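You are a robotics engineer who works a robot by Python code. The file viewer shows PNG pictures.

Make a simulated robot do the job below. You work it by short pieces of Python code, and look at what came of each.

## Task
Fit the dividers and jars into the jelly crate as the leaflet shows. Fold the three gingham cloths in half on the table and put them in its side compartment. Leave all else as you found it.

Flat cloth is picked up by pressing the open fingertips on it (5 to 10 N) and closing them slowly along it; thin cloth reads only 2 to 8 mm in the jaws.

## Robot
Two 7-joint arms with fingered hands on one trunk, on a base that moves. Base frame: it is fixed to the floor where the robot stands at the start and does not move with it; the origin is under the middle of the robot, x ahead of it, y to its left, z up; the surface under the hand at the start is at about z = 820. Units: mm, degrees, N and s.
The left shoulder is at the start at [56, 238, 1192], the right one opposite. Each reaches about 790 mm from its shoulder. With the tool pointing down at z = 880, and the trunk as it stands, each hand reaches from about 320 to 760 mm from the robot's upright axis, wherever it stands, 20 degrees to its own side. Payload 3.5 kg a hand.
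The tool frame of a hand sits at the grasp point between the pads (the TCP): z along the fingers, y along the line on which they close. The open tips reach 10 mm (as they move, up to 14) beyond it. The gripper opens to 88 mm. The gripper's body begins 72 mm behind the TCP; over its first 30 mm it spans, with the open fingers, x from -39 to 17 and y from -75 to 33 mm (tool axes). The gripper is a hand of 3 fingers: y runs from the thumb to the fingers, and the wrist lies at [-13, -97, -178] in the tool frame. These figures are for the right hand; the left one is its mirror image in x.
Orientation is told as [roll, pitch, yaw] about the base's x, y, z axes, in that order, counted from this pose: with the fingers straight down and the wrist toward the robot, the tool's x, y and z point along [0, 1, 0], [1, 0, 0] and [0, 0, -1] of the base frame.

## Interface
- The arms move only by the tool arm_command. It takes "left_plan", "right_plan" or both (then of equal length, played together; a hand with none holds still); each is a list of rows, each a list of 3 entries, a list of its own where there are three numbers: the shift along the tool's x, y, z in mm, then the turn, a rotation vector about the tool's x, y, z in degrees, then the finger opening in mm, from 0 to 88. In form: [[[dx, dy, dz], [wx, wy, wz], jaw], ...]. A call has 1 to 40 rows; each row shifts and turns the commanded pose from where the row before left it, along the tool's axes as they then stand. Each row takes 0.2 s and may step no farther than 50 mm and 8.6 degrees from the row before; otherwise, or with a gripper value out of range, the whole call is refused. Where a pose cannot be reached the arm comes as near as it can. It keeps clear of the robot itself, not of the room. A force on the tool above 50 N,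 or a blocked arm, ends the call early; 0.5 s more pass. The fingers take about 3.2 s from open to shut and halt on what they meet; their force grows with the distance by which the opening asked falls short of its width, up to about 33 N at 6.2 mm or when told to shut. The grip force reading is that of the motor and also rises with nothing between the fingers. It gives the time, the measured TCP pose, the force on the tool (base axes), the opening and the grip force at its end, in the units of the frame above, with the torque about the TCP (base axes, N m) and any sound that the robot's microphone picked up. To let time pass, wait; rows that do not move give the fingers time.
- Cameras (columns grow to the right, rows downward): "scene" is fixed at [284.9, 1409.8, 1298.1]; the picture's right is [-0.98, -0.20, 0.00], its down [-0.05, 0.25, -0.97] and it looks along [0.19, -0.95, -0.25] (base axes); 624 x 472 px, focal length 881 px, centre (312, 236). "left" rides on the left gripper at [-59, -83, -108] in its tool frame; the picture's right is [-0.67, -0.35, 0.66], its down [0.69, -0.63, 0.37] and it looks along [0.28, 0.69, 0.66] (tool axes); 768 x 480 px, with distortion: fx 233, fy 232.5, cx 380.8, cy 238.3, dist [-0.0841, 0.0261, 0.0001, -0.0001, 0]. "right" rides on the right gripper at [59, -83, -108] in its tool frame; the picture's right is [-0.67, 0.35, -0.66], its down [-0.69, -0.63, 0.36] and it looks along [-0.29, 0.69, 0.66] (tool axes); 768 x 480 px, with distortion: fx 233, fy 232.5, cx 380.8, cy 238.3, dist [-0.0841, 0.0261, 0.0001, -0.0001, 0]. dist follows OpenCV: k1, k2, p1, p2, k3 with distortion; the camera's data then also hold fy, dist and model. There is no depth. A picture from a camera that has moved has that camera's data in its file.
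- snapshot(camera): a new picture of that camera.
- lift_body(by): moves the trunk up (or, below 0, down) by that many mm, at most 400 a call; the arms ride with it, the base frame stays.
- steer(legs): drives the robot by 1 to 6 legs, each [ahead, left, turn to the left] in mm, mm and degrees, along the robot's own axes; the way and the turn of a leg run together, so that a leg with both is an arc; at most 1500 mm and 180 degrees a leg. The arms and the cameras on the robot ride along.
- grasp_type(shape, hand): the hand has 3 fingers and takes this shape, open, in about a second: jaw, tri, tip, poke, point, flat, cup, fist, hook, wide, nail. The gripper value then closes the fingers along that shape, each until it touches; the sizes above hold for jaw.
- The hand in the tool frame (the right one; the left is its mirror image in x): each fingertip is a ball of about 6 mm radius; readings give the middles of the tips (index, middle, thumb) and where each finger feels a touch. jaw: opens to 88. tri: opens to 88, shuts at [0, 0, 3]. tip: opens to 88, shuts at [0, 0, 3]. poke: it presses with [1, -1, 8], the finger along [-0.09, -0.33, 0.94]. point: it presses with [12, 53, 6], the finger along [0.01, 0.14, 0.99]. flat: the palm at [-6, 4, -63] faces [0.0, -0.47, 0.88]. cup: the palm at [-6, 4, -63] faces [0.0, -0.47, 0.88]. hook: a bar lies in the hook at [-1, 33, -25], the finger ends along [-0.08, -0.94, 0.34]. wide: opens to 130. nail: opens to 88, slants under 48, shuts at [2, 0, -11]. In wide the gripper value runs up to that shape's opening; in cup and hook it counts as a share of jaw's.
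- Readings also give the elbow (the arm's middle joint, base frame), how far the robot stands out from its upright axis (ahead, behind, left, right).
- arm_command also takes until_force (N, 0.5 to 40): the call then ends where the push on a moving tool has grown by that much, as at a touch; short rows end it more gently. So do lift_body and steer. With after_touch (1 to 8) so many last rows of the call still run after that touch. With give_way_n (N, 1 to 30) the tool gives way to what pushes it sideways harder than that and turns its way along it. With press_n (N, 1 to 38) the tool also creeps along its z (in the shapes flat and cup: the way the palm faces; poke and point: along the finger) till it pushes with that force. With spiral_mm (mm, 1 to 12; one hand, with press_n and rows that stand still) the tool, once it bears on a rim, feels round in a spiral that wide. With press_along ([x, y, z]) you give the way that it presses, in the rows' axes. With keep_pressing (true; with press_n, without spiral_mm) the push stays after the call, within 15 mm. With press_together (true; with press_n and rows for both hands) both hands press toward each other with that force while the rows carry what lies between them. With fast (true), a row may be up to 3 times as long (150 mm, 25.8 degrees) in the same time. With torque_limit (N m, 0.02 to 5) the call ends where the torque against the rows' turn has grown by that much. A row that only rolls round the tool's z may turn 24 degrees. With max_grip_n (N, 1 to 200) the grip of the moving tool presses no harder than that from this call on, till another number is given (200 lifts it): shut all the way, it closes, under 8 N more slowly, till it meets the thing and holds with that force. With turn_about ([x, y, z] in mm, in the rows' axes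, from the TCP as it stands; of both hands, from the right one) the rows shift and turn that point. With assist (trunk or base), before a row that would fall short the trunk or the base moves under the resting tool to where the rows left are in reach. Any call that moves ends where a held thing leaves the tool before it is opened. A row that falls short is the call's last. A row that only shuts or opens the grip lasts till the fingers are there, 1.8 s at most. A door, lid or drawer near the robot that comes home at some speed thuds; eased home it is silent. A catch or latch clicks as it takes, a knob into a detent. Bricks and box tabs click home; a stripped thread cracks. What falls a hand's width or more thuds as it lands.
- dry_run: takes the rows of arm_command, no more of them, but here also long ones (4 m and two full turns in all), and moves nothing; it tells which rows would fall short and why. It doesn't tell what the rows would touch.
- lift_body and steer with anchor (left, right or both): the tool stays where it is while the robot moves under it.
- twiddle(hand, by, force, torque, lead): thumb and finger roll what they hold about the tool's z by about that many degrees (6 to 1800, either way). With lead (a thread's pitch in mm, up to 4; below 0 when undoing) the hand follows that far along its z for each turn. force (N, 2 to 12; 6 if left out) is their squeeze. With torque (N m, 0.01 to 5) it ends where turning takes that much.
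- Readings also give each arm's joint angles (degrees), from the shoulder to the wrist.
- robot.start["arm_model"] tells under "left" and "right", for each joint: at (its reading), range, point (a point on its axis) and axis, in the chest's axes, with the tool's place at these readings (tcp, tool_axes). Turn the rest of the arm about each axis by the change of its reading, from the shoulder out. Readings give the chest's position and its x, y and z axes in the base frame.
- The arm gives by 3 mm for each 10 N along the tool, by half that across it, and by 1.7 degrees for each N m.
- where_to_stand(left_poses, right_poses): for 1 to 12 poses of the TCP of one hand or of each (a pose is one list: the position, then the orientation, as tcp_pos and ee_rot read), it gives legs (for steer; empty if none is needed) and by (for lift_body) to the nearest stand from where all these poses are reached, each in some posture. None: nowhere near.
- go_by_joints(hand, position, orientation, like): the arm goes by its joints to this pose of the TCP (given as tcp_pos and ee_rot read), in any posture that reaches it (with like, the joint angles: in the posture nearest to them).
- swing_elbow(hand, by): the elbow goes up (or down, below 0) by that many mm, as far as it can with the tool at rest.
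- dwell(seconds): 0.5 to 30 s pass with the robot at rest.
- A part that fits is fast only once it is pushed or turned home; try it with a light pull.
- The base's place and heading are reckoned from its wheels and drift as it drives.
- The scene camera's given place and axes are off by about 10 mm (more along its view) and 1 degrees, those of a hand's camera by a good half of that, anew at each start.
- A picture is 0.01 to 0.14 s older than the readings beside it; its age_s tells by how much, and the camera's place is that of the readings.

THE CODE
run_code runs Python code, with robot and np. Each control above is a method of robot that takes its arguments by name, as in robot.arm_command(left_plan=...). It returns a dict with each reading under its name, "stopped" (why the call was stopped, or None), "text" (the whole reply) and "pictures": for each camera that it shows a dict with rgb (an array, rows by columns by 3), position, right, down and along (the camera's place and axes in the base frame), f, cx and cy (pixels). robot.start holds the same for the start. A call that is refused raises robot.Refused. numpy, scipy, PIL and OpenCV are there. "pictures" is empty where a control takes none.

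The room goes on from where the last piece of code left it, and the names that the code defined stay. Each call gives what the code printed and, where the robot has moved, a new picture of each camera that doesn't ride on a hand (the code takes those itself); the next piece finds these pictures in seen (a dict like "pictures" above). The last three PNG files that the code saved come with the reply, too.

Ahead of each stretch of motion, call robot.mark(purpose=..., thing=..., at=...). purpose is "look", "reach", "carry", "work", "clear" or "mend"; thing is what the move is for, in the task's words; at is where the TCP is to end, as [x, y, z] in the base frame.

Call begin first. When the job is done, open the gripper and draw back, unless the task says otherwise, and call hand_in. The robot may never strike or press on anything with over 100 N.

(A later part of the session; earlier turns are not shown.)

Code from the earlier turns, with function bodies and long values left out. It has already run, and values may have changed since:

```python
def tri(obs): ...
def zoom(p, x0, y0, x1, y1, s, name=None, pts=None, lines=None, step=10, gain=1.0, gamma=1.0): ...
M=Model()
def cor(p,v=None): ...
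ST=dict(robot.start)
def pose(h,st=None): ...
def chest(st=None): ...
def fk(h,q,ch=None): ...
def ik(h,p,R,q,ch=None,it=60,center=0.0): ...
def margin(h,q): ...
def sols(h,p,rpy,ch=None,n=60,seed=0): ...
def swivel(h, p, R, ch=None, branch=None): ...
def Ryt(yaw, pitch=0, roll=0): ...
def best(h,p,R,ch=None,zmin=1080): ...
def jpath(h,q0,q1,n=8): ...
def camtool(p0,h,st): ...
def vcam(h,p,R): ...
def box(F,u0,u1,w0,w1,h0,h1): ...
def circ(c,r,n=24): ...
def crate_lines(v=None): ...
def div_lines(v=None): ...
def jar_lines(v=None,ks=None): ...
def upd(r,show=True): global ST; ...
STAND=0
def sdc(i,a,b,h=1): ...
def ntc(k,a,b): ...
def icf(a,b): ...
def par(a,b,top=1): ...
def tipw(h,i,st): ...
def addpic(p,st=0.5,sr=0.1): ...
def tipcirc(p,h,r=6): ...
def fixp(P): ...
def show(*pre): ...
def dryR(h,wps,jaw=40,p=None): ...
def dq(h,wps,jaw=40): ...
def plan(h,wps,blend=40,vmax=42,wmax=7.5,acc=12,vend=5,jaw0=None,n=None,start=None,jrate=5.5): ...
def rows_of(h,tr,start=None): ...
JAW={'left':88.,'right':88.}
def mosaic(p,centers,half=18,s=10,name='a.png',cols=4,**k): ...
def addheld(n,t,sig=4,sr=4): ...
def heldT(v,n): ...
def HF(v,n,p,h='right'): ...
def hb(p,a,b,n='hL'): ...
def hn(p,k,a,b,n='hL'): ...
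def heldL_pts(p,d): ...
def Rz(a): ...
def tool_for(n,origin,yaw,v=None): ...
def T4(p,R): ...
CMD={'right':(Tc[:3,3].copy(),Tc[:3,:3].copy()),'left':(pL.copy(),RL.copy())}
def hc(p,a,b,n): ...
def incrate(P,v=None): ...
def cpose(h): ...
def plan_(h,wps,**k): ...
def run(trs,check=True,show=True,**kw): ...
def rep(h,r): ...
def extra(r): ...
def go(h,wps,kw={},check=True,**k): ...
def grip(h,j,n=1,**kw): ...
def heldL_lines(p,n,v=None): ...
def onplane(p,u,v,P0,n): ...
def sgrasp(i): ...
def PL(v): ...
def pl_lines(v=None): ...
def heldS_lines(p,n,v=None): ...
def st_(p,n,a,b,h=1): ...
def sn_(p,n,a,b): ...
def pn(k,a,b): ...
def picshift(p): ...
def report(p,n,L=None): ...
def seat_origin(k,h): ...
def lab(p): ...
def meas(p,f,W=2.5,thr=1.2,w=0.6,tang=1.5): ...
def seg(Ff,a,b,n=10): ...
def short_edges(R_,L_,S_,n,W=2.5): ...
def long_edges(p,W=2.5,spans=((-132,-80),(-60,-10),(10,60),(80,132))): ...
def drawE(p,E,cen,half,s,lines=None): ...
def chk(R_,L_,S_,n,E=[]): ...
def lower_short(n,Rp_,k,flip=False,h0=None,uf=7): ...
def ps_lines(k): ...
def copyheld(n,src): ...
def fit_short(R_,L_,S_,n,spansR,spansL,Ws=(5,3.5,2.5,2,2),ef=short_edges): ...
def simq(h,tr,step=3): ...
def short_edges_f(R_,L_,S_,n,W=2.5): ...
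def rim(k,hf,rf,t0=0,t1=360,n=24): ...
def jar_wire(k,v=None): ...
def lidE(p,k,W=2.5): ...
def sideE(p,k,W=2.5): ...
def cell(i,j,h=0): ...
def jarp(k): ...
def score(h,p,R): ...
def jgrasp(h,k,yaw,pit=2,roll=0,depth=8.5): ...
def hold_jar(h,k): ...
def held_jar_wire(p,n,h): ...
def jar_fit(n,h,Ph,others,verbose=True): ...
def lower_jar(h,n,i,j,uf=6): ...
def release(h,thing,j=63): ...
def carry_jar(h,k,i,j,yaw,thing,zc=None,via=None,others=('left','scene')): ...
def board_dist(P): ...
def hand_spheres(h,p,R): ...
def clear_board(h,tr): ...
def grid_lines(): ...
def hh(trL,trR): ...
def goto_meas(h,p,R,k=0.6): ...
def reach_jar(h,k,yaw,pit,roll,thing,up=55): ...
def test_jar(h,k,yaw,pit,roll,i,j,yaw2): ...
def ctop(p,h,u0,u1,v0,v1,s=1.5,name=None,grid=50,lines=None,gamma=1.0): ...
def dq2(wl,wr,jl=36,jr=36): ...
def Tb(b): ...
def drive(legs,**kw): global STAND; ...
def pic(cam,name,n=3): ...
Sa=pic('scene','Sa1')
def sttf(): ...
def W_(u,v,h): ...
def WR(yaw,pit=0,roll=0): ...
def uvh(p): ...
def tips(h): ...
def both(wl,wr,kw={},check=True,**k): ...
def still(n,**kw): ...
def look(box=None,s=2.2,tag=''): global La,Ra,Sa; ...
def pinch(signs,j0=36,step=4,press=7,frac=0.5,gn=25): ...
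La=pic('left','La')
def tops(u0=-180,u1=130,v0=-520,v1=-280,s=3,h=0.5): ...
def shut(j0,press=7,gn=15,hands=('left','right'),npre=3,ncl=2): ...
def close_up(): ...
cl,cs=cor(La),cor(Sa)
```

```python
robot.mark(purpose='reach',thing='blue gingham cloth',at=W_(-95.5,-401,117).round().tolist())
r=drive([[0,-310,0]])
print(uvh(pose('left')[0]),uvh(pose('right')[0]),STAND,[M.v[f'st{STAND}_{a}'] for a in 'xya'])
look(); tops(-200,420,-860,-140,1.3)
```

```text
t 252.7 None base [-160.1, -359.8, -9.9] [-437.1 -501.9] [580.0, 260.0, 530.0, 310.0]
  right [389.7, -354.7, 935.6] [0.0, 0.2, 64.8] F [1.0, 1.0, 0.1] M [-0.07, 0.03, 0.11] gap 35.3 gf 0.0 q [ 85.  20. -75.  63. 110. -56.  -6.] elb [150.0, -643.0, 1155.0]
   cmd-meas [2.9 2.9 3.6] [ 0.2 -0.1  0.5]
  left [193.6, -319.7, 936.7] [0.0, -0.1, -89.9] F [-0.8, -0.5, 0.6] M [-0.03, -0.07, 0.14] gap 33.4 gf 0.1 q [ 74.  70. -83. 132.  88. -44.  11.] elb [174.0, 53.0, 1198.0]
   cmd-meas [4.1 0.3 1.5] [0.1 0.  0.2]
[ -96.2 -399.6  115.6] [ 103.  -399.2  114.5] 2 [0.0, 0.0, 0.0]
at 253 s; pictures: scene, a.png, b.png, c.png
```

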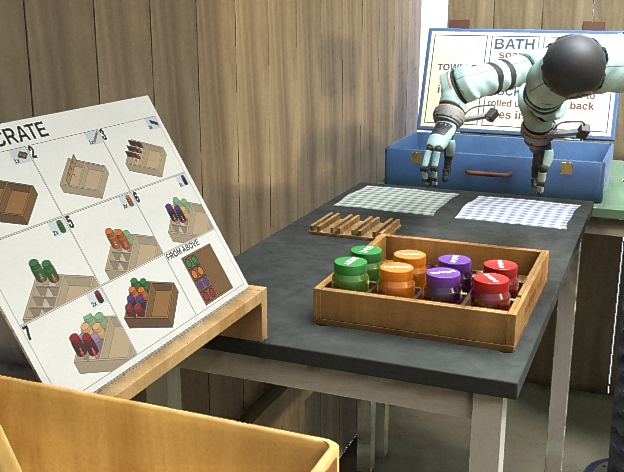

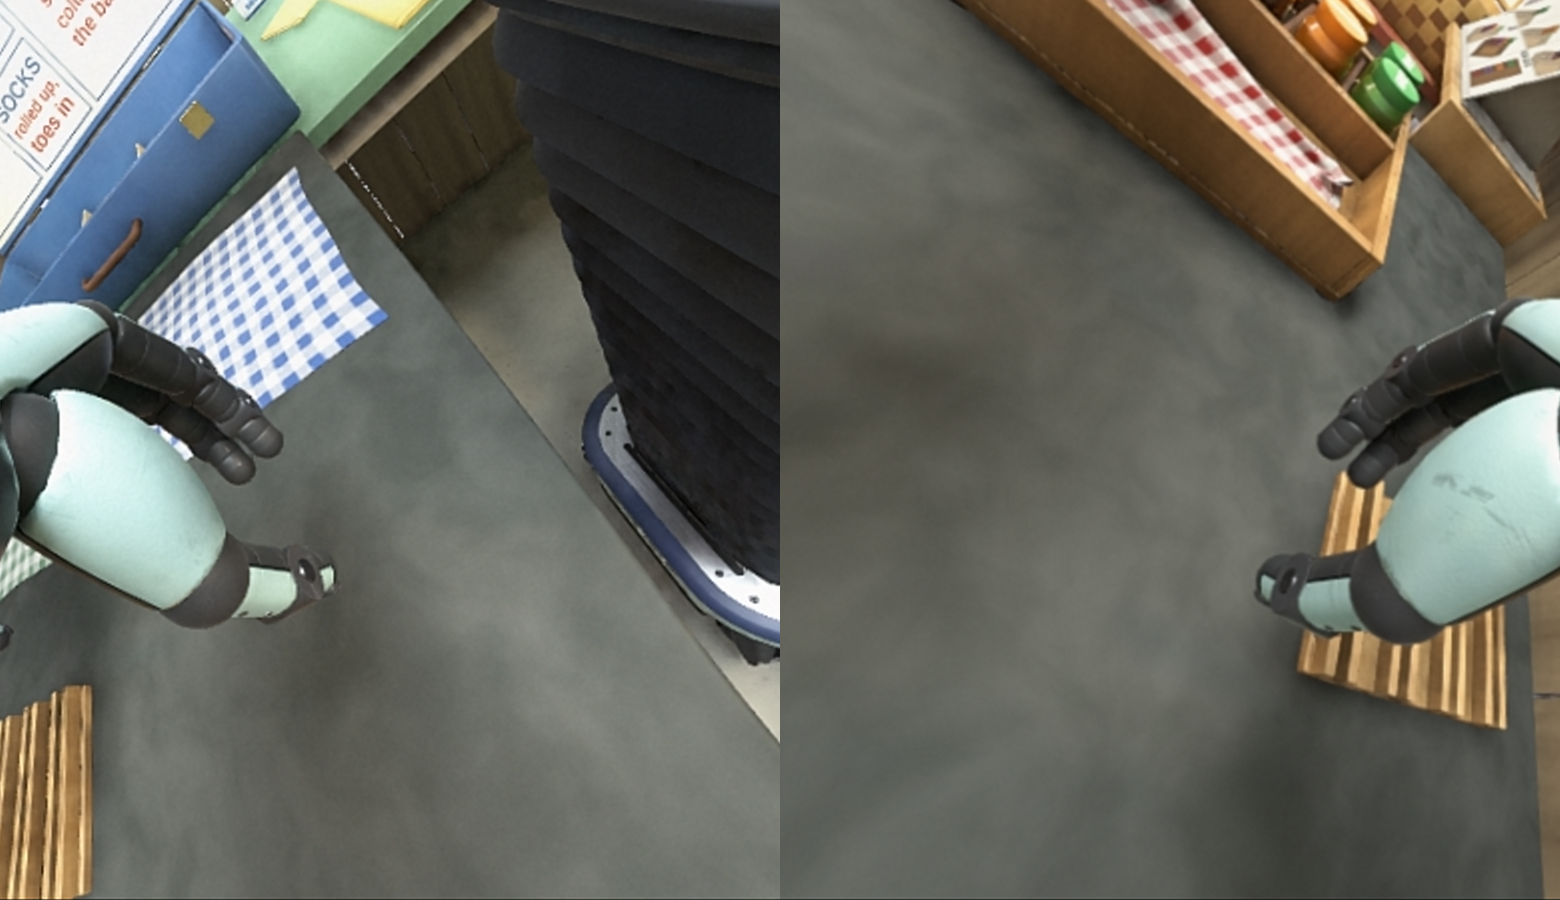

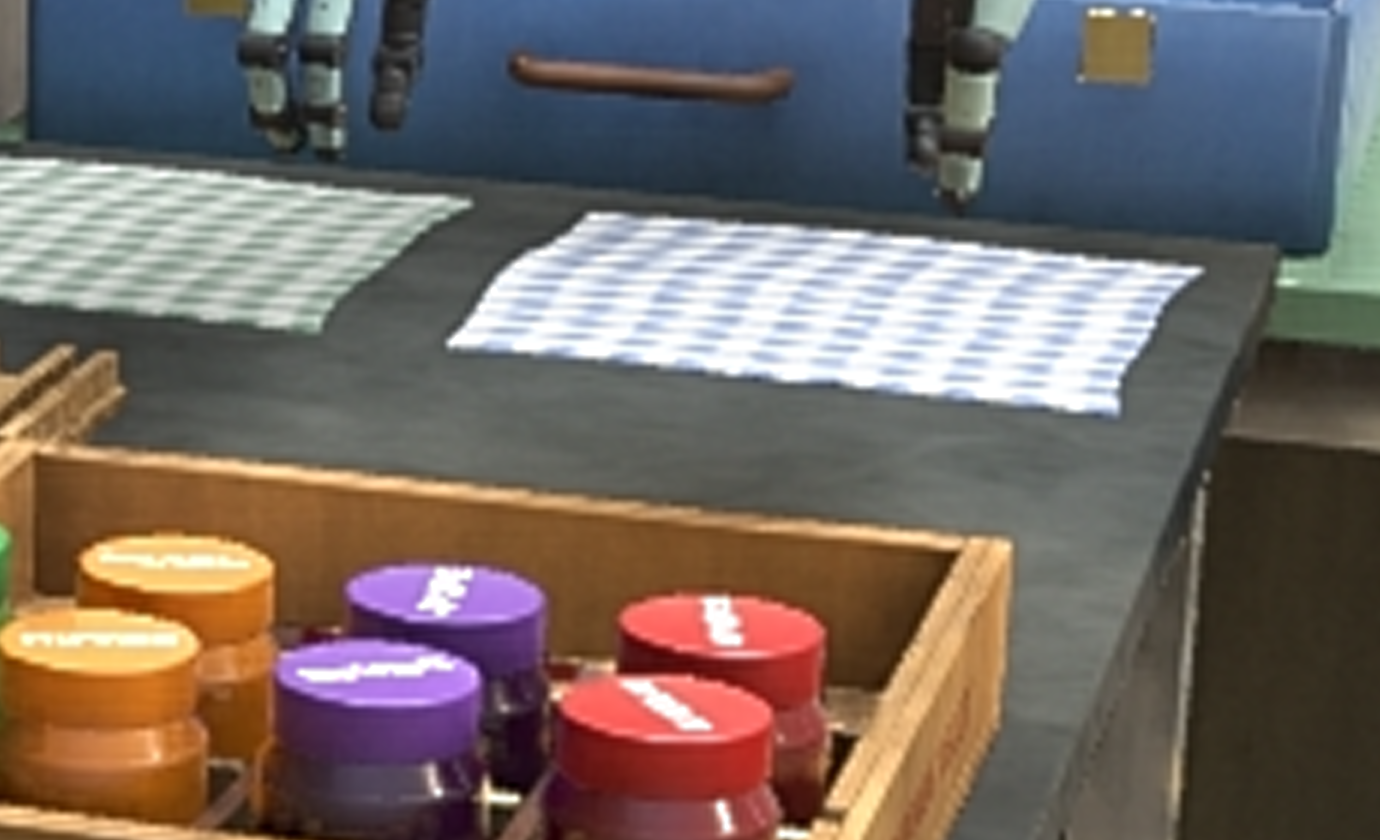

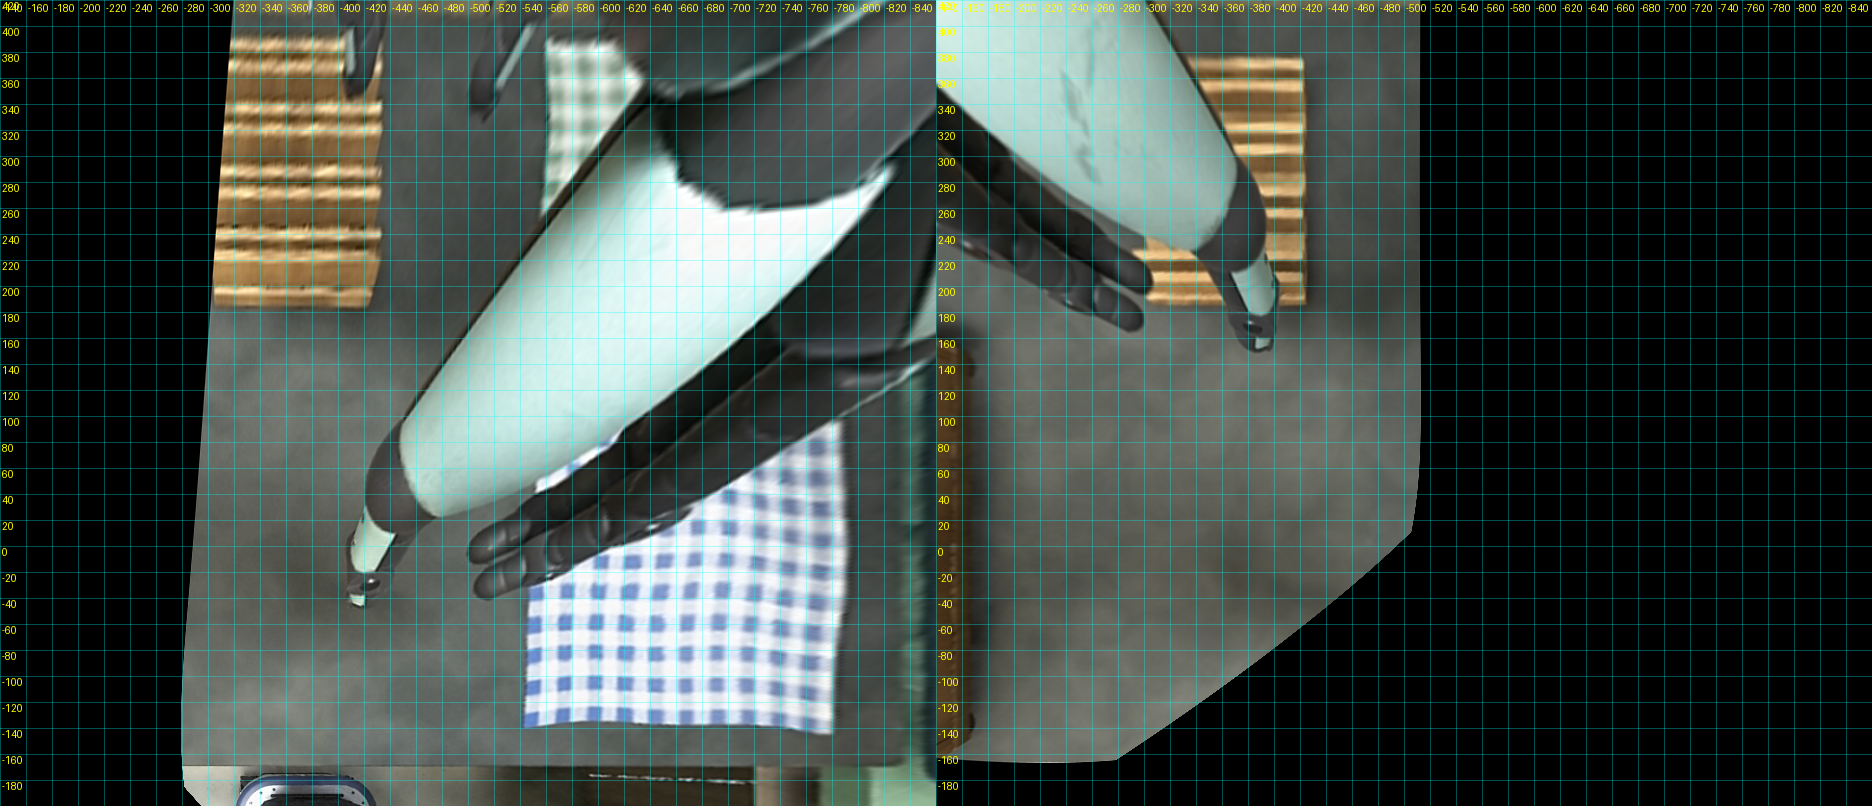

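```python
CMD['right']=(pose('right')[0]+[-1.2,1.0,3.4],CMD['right'][1]); CMD['left']=(pose('left')[0]+[0,-0.7,1.6],CMD['left'][1])
RL_=WR(-80,0.5); RR_=WR(75,-0.2)
wl=[(W_(-116,-545,75),RL_,38),(W_(-119,-569,38),RL_,38)]
wr=[(W_(80,-552,78),RR_,46),(W_(76,-575,40),RR_,46)]
robot.mark(purpose='reach',thing='blue gingham cloth',at=W_(-119,-569,9).round().tolist())
r=both(wl,wr,blend=30,vmax=36,acc=8)
look(); tops(-170,130,-700,-480,3.5)
```

```text
t 255.4 stopped: None 9 rows
  left [140.7, -481.4, 857.7] [-0.1, -0.4, -90.4] F [0.0, -0.8, 1.0] M [0.08, -0.06, 0.08] gap 37.0 gf 0.1 q [ 69.  32. -85. 114.  63. -54.  40.] elb [217.0, -108.0, 1091.0]
    err [-0.2  0.9 -1.5] [ 0.1  0.1 -0.2]
  right [333.2, -522.1, 858.1] [0.0, 0.2, 64.9] F [0.4, -1.1, -0.2] M [0.1, 0.15, 0.15] gap 44.3 gf 0.0 q [ 67.  44. -74.  84. 108. -50. -19.] elb [80.0, -781.0, 1114.0]
    err [ 1.4  0.7 -3.1] [ 0.  -0.   0.1]
  uvh [-119.5 -568.1   36.6] [  77.2 -574.    37. ]
at 255 s; pictures: scene, a.png, b.png, c.png
```

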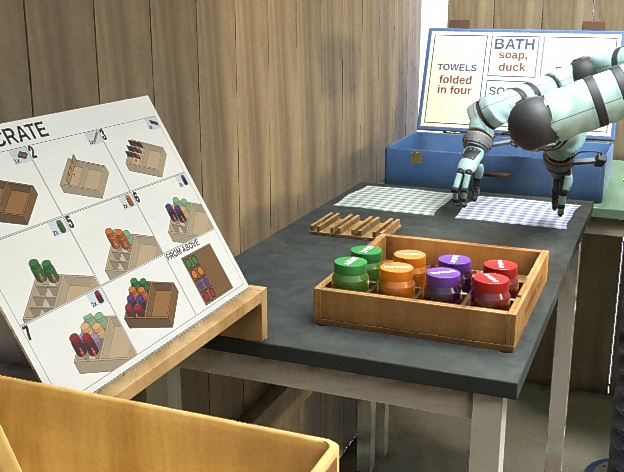

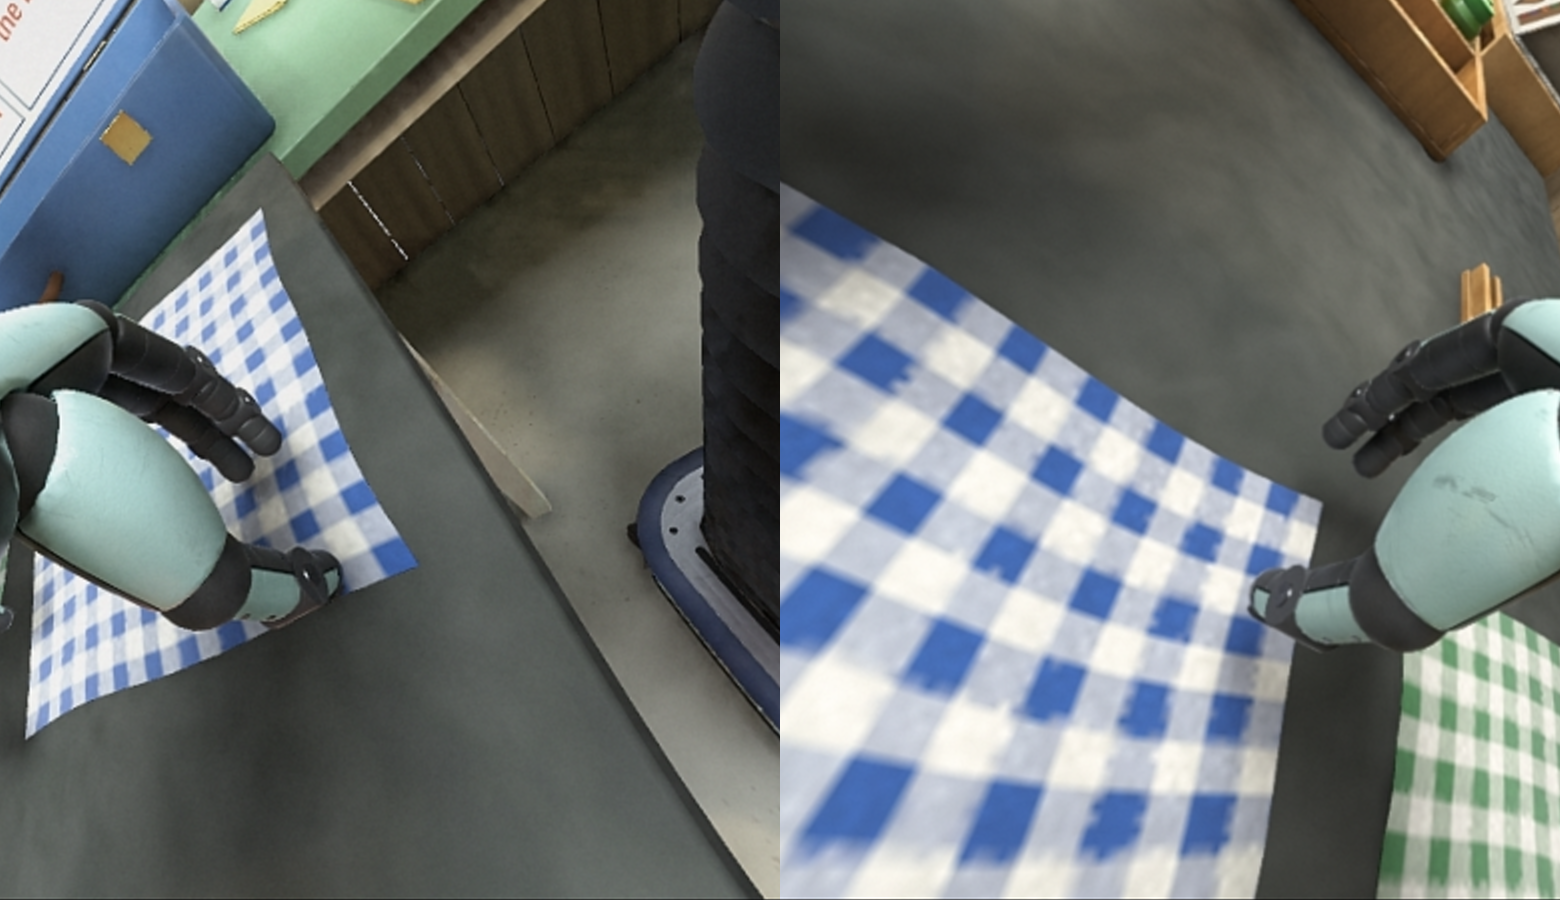

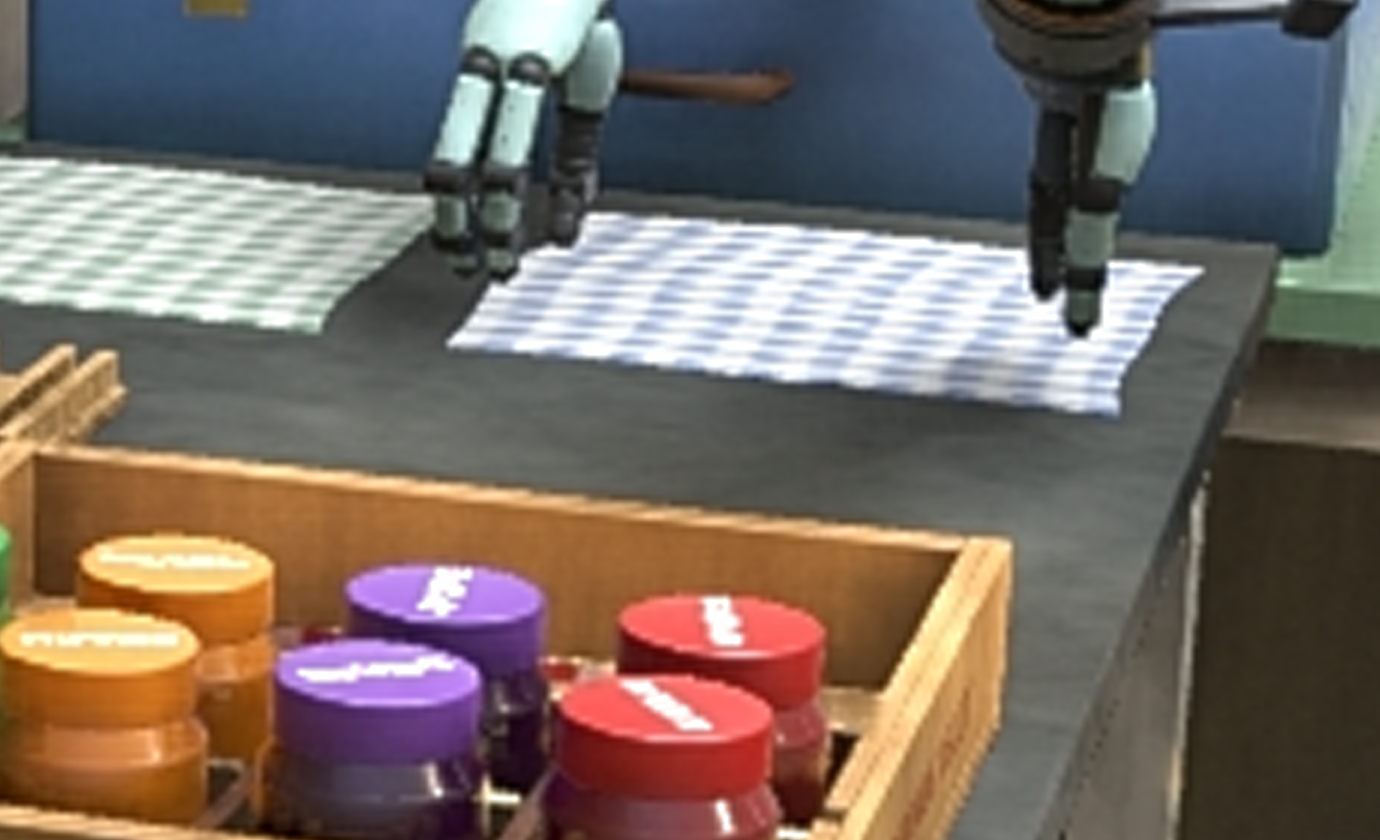

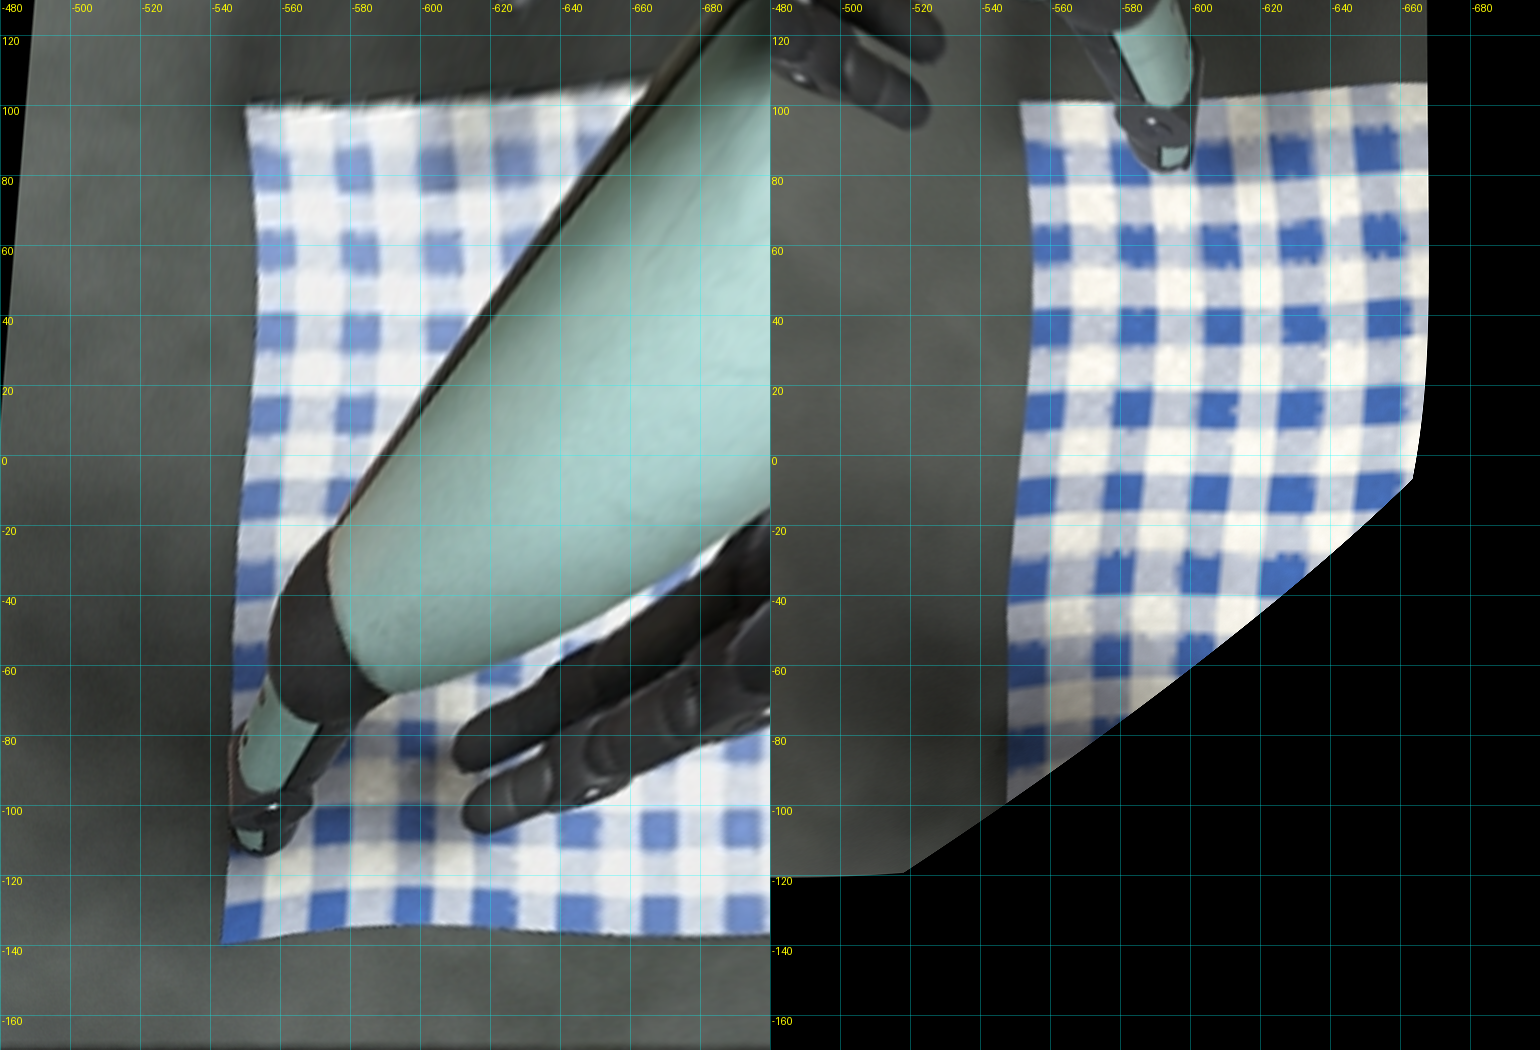

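```python
wl=[(W_(-120,-573,24),RL_,38),(W_(-120,-573,12),RL_,38)]
wr=[(W_(75.3,-579.7,26),RR_,47),(W_(75.3,-579.7,13.5),RR_,47)]
r=both(wl,wr,blend=5,vmax=14,acc=5)
for h in ('left','right'): print(tips(h).round(1))
r=shut(0,press=8)
look(); close_up(); tops(-170,130,-800,-500,3)
```

```text
t 257.1 stopped: None 3 rows
  left [139.4, -483.8, 832.2] [-0.1, -0.4, -90.4] F [0.4, 1.3, 1.1] M [-0.24, -0.02, 0.09] gap 37.0 gf 0.1 q [ 66.  30. -86. 111.  60. -52.  38.] elb [209.0, -110.0, 1074.0]
    err [ 0.2  2.2 -1. ] [ 0.1  0.1 -0.2]
  right [331.5, -527.2, 831.6] [0.0, 0.2, 64.9] F [1.5, -1.2, 2.0] M [-0.02, 0.24, 0.3] gap 46.0 gf 0.1 q [ 64.  43. -73.  81. 107. -49. -22.] elb [75.0, -778.0, 1098.0]
    err [ 1.3  0.1 -3.1] [ 0.  -0.   0.1]
  uvh [-120.3 -570.7   11.1] [  76.4 -579.3   10.5]
[[-121.1 -595.5    8.2]
 [-106.9 -594.5    8.2]
 [-124.3 -545.7    7.6]]
[[  79.7 -549.8    6.9]
 [  94.1 -554.4    7.6]
 [  69.3 -608.7    7.5]]
260.4 stopped in row 4 (right hand): the held thing left the tool; the commanded pose is now the measured one
  left [139.2, -484.6, 830.6] [-0.2, -0.2, -90.4] F [0.2, 0.7, 0.9] M [-0.25, 0.0, 0.18] gap 0.6 gf 15.3 q [ 67.  30. -86. 111.  60. -52.  38.] elb [210.0, -112.0, 1073.0]
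    [-120.4 -571.5    9.5] [[-4.8, 12.5, 2.2], [8.4, -6.8, 0.8], [-1.0, 4.0, -0.4]] None
  right [332.2, -525.9, 829.9] [-0.1, -0.2, 64.8] F [0.1, -0.9, 4.6] M [0.14, 0.19, 0.31] gap 12.4 gf 0.0 q [ 64.  42. -73.  80. 107. -48. -23.] elb [75.0, -777.0, 1095.0]
    [  76.9 -577.9    8.8] [[5.2, 9.7, 3.2], [-9.4, 24.4, 3.1], [0.3, -4.9, 1.4]] None
  > stopped in row 4 (right hand): the held thing left the tool; the commanded pose is now the measured one
at 261 s; pictures: scene, a.png, b.png, c.png
```

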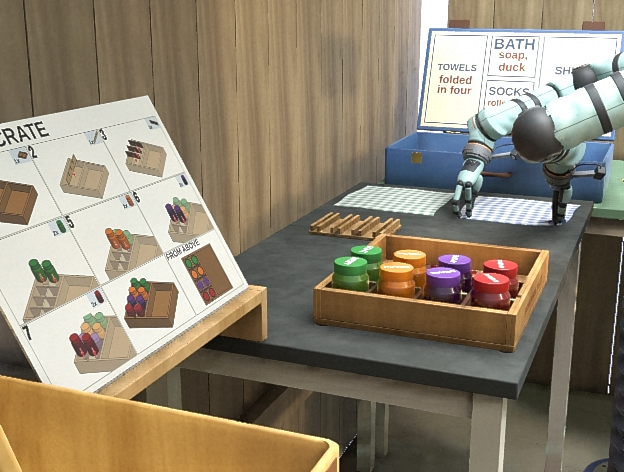

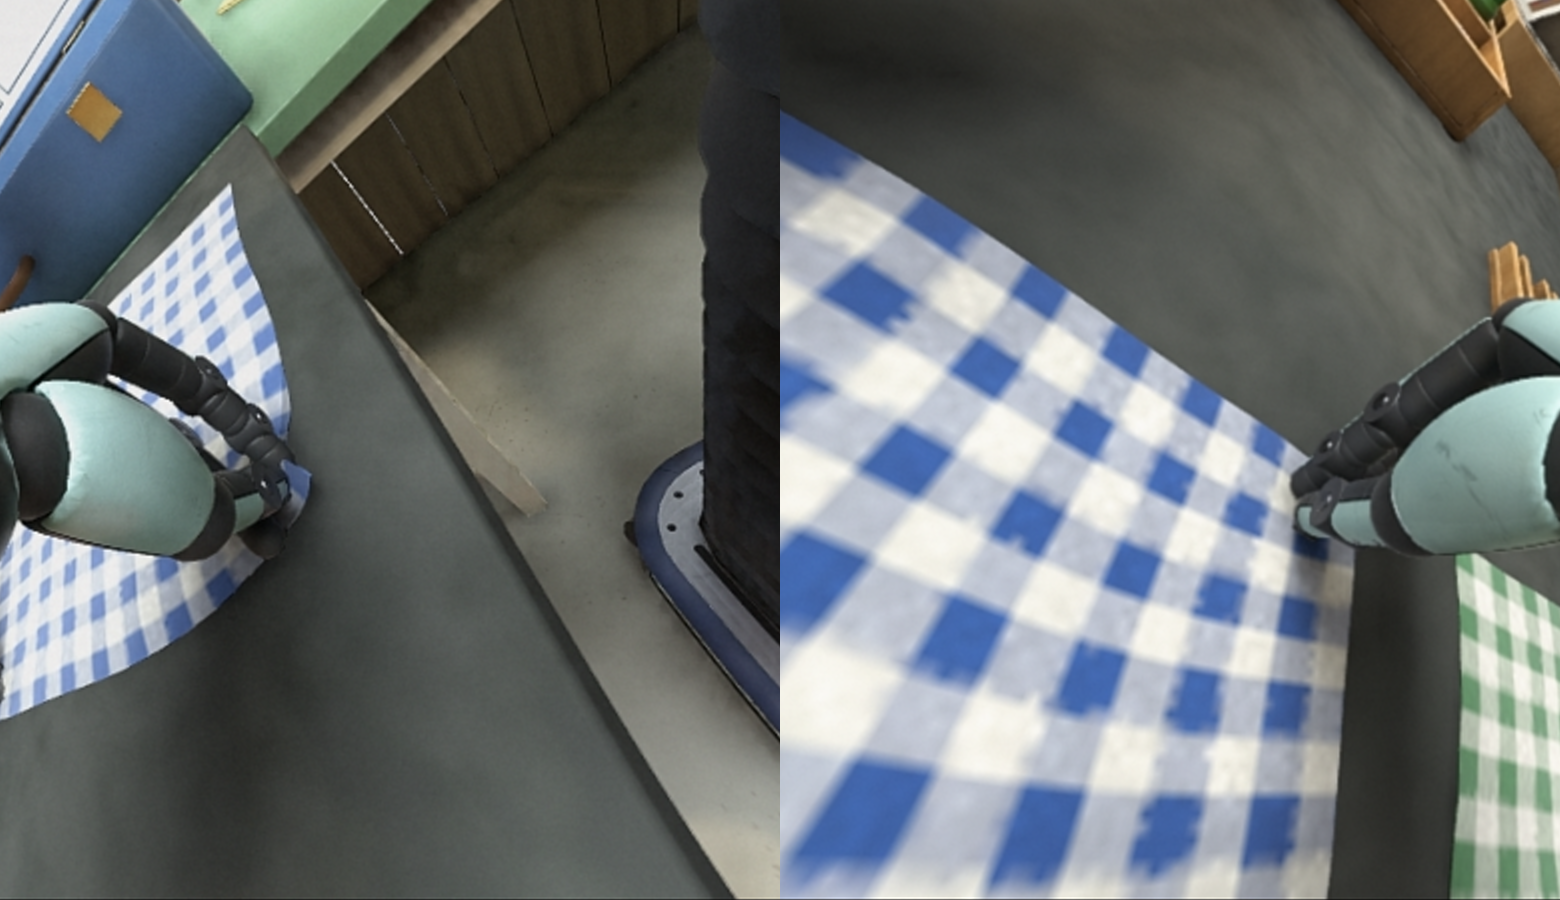

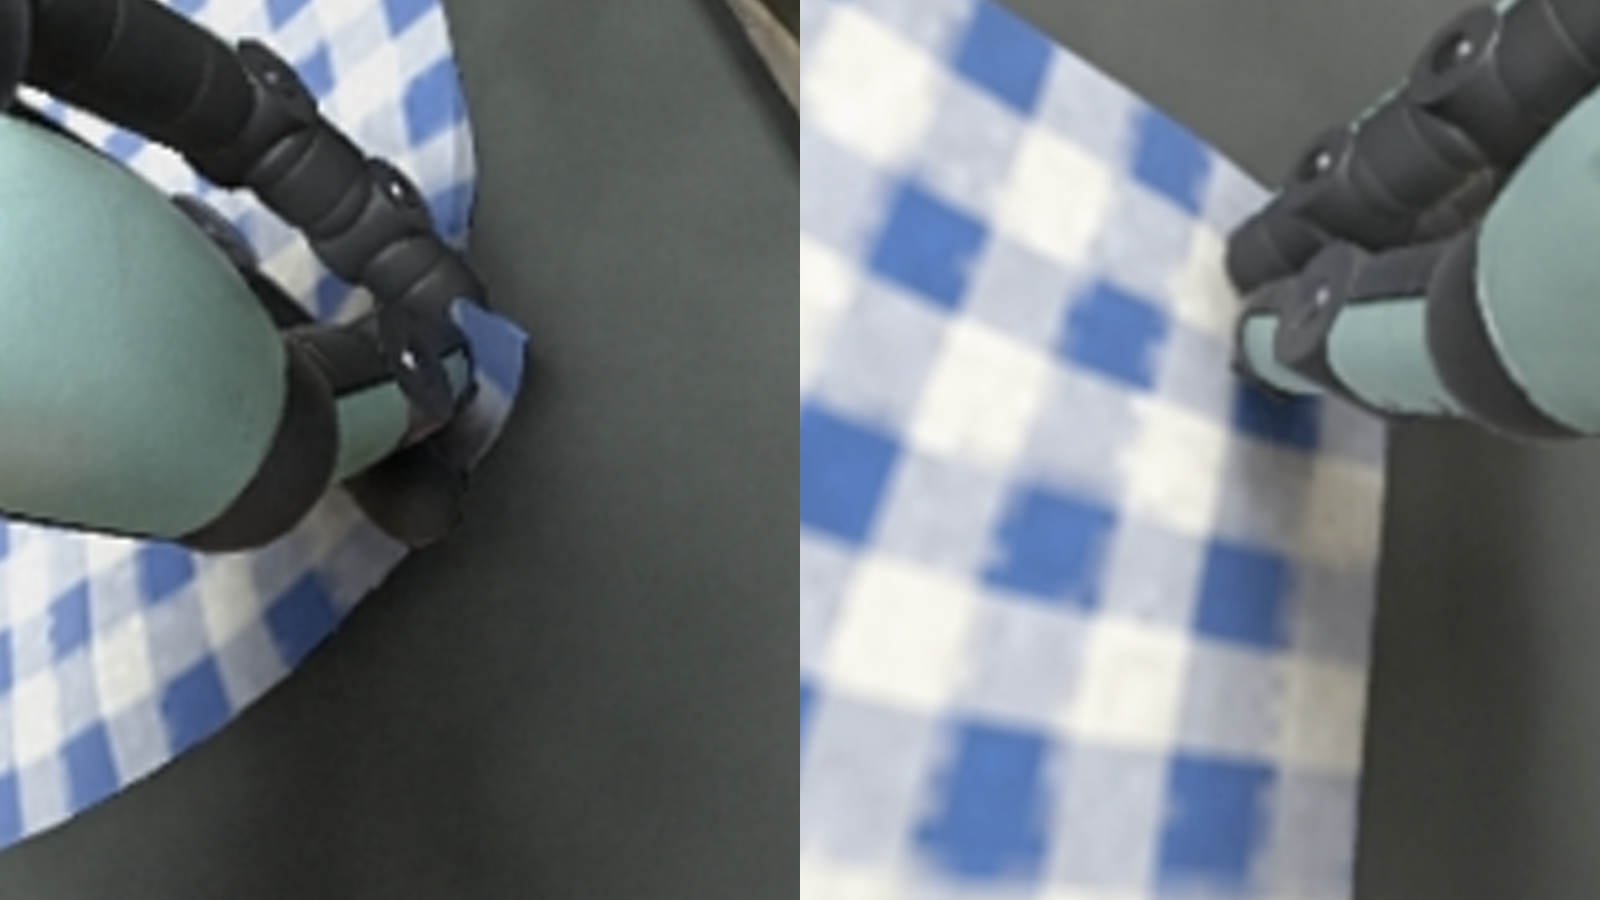

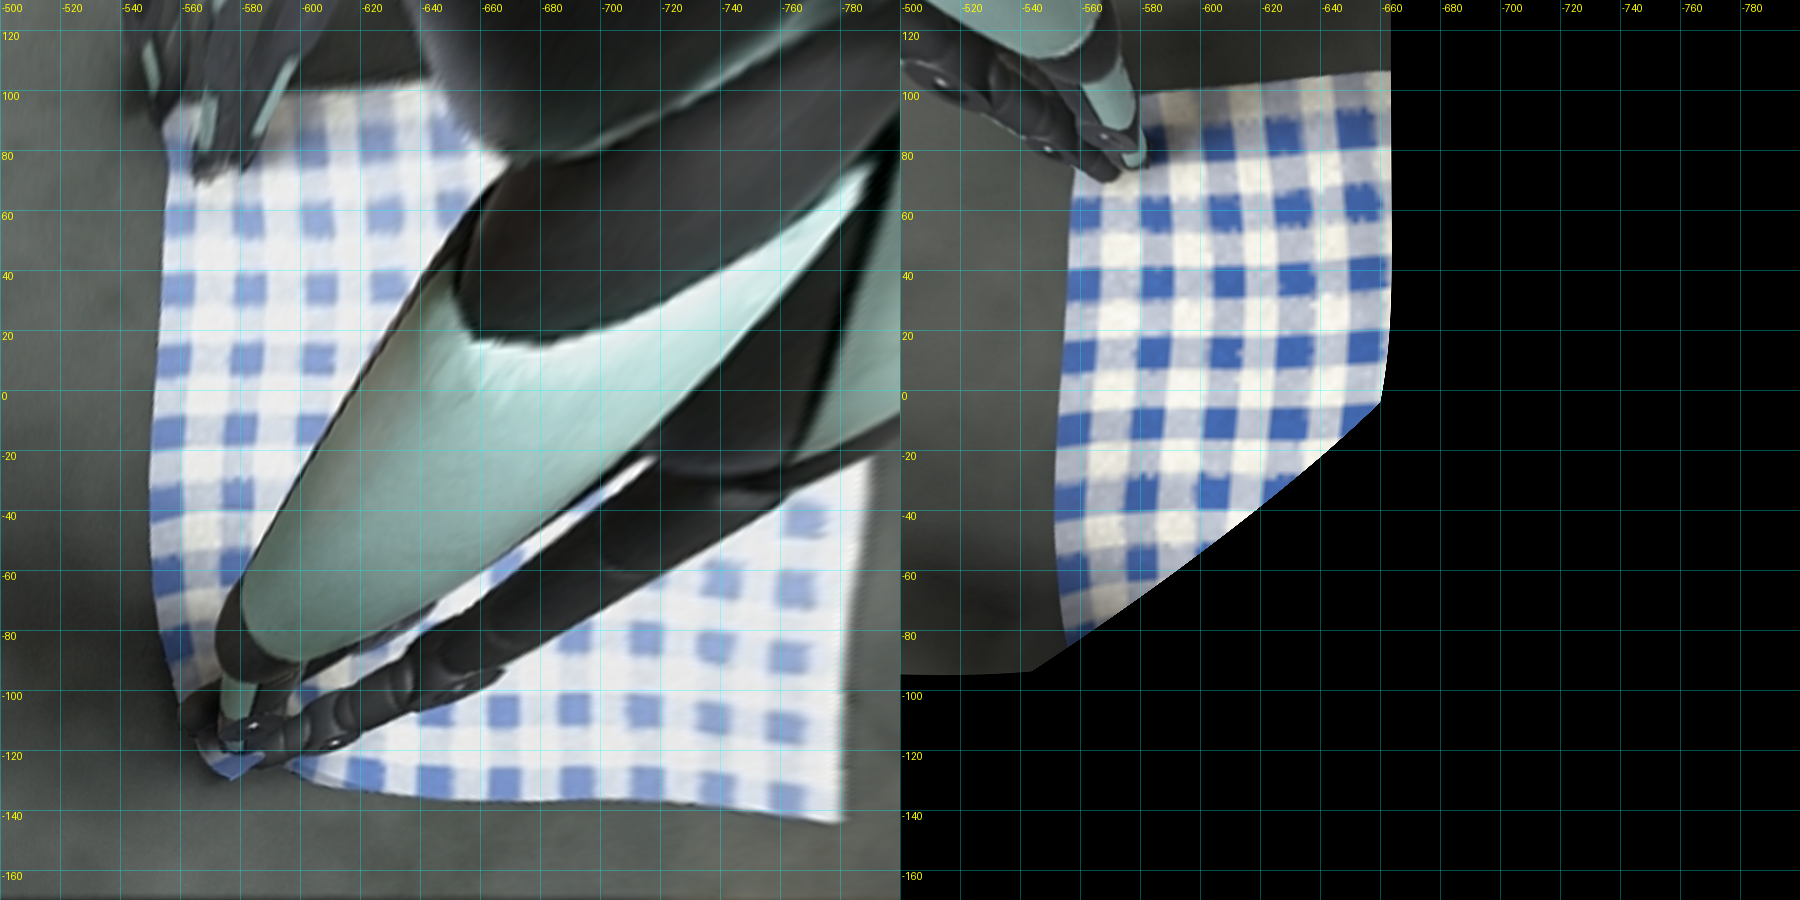

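```python
JAW['right']=12; RR_=WR(77,0.2)
robot.mark(purpose='mend',thing='blue gingham cloth',at=W_(73,-584,9).round().tolist())
tr=[(W_(76,-579,16),RR_,12),(W_(75,-580,19),RR_,50),(W_(74,-582,20),RR_,50),(W_(73.5,-583.5,20),RR_,50),(W_(73,-584.5,20),RR_,50),(W_(73,-585,19.5),RR_,50),(W_(73,-585,19),RR_,50),(W_(73,-585,18),RR_,50),(W_(73,-585,17),RR_,50)]
r=run({'right':tr},max_grip_n=25)
print(uvh(pose('right')[0]),tips('right').round(1),r['right_fingertips'])
Ra=pic('right','Ra'); zoom(Ra,270,200,430,400,5,'a.png',step=0); ctop(Ra,0.5,20,130,-660,-510,6,'c.png',grid=10)
```

```text
t 263.3 stopped: None 9 rows
  right [327.2, -531.8, 837.5] [0.1, -0.2, 66.6] F [2.5, 1.2, 0.0] M [-0.21, 0.32, 0.18] gap 49.6 gf 0.1 q [ 64.  44. -72.  82. 109. -50. -25.] elb [71.0, -783.0, 1099.0]
    err [ 0.2  0.3 -0.7] [ 0.   0.1 -0.2]
[  73.  -584.6   16.4] [[  75.1 -553.2   13.4]
 [  89.2 -555.9   13.7]
 [  66.  -615.5   13.4]] [[5.1, 31.0, 3.1], [-9.3, 31.6, 2.8], [-0.2, -31.7, 2.9]]
at 263 s; pictures: scene, a.png, c.png
```

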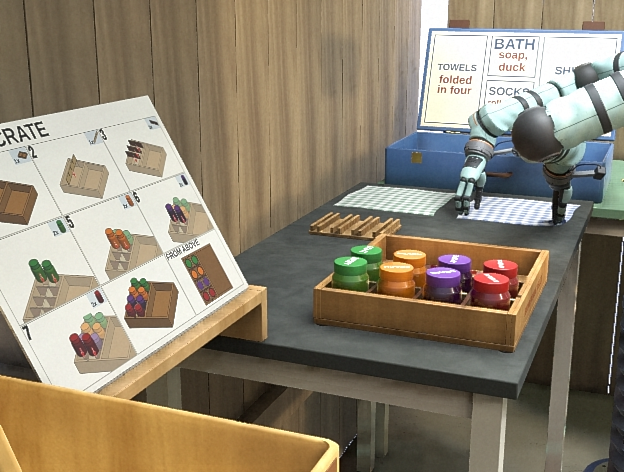

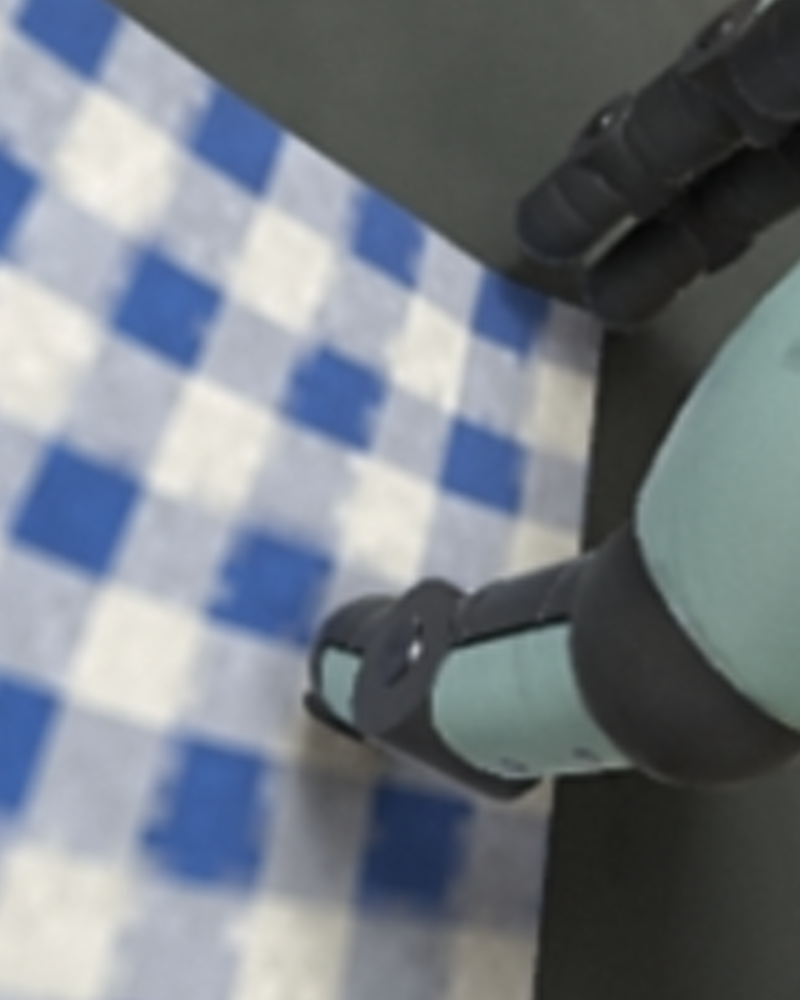

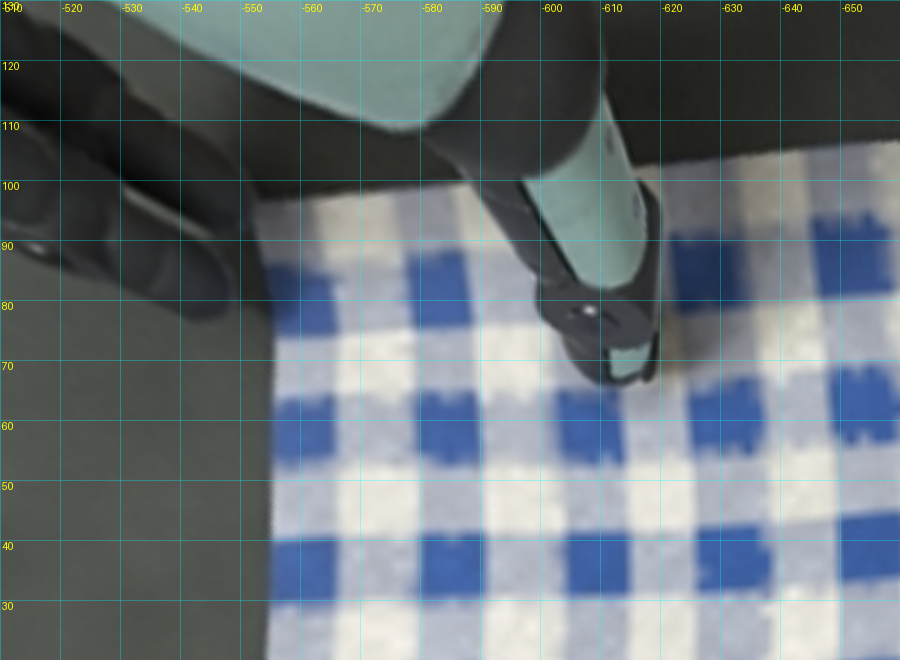

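```python
r=run({'right':[(W_(73,-584.5,13.5),RR_,50),(W_(73,-584.5,11),RR_,50)]},check=False,show=False)
r=shut(0,press=8,gn=25,hands=('right',),npre=3,ncl=3)
look(); close_up(); tops(-170,130,-800,-500,3)
```

```text
266.8 None
  right [326.9, -530.7, 828.8] [0.1, -0.3, 66.6] F [-0.7, -1.4, 6.1] M [0.54, 0.1, 0.12] gap 8.4 gf 24.9 q [ 63.  43. -72.  80. 109. -50. -26.] elb [71.0, -780.0, 1093.0]
    [  72.5 -583.5    7.7] [[4.7, 2.0, 1.7], [-8.4, 6.1, -0.3], [-1.1, -9.3, 0.0]] None
at 267 s; pictures: scene, a.png, b.png, c.png
```

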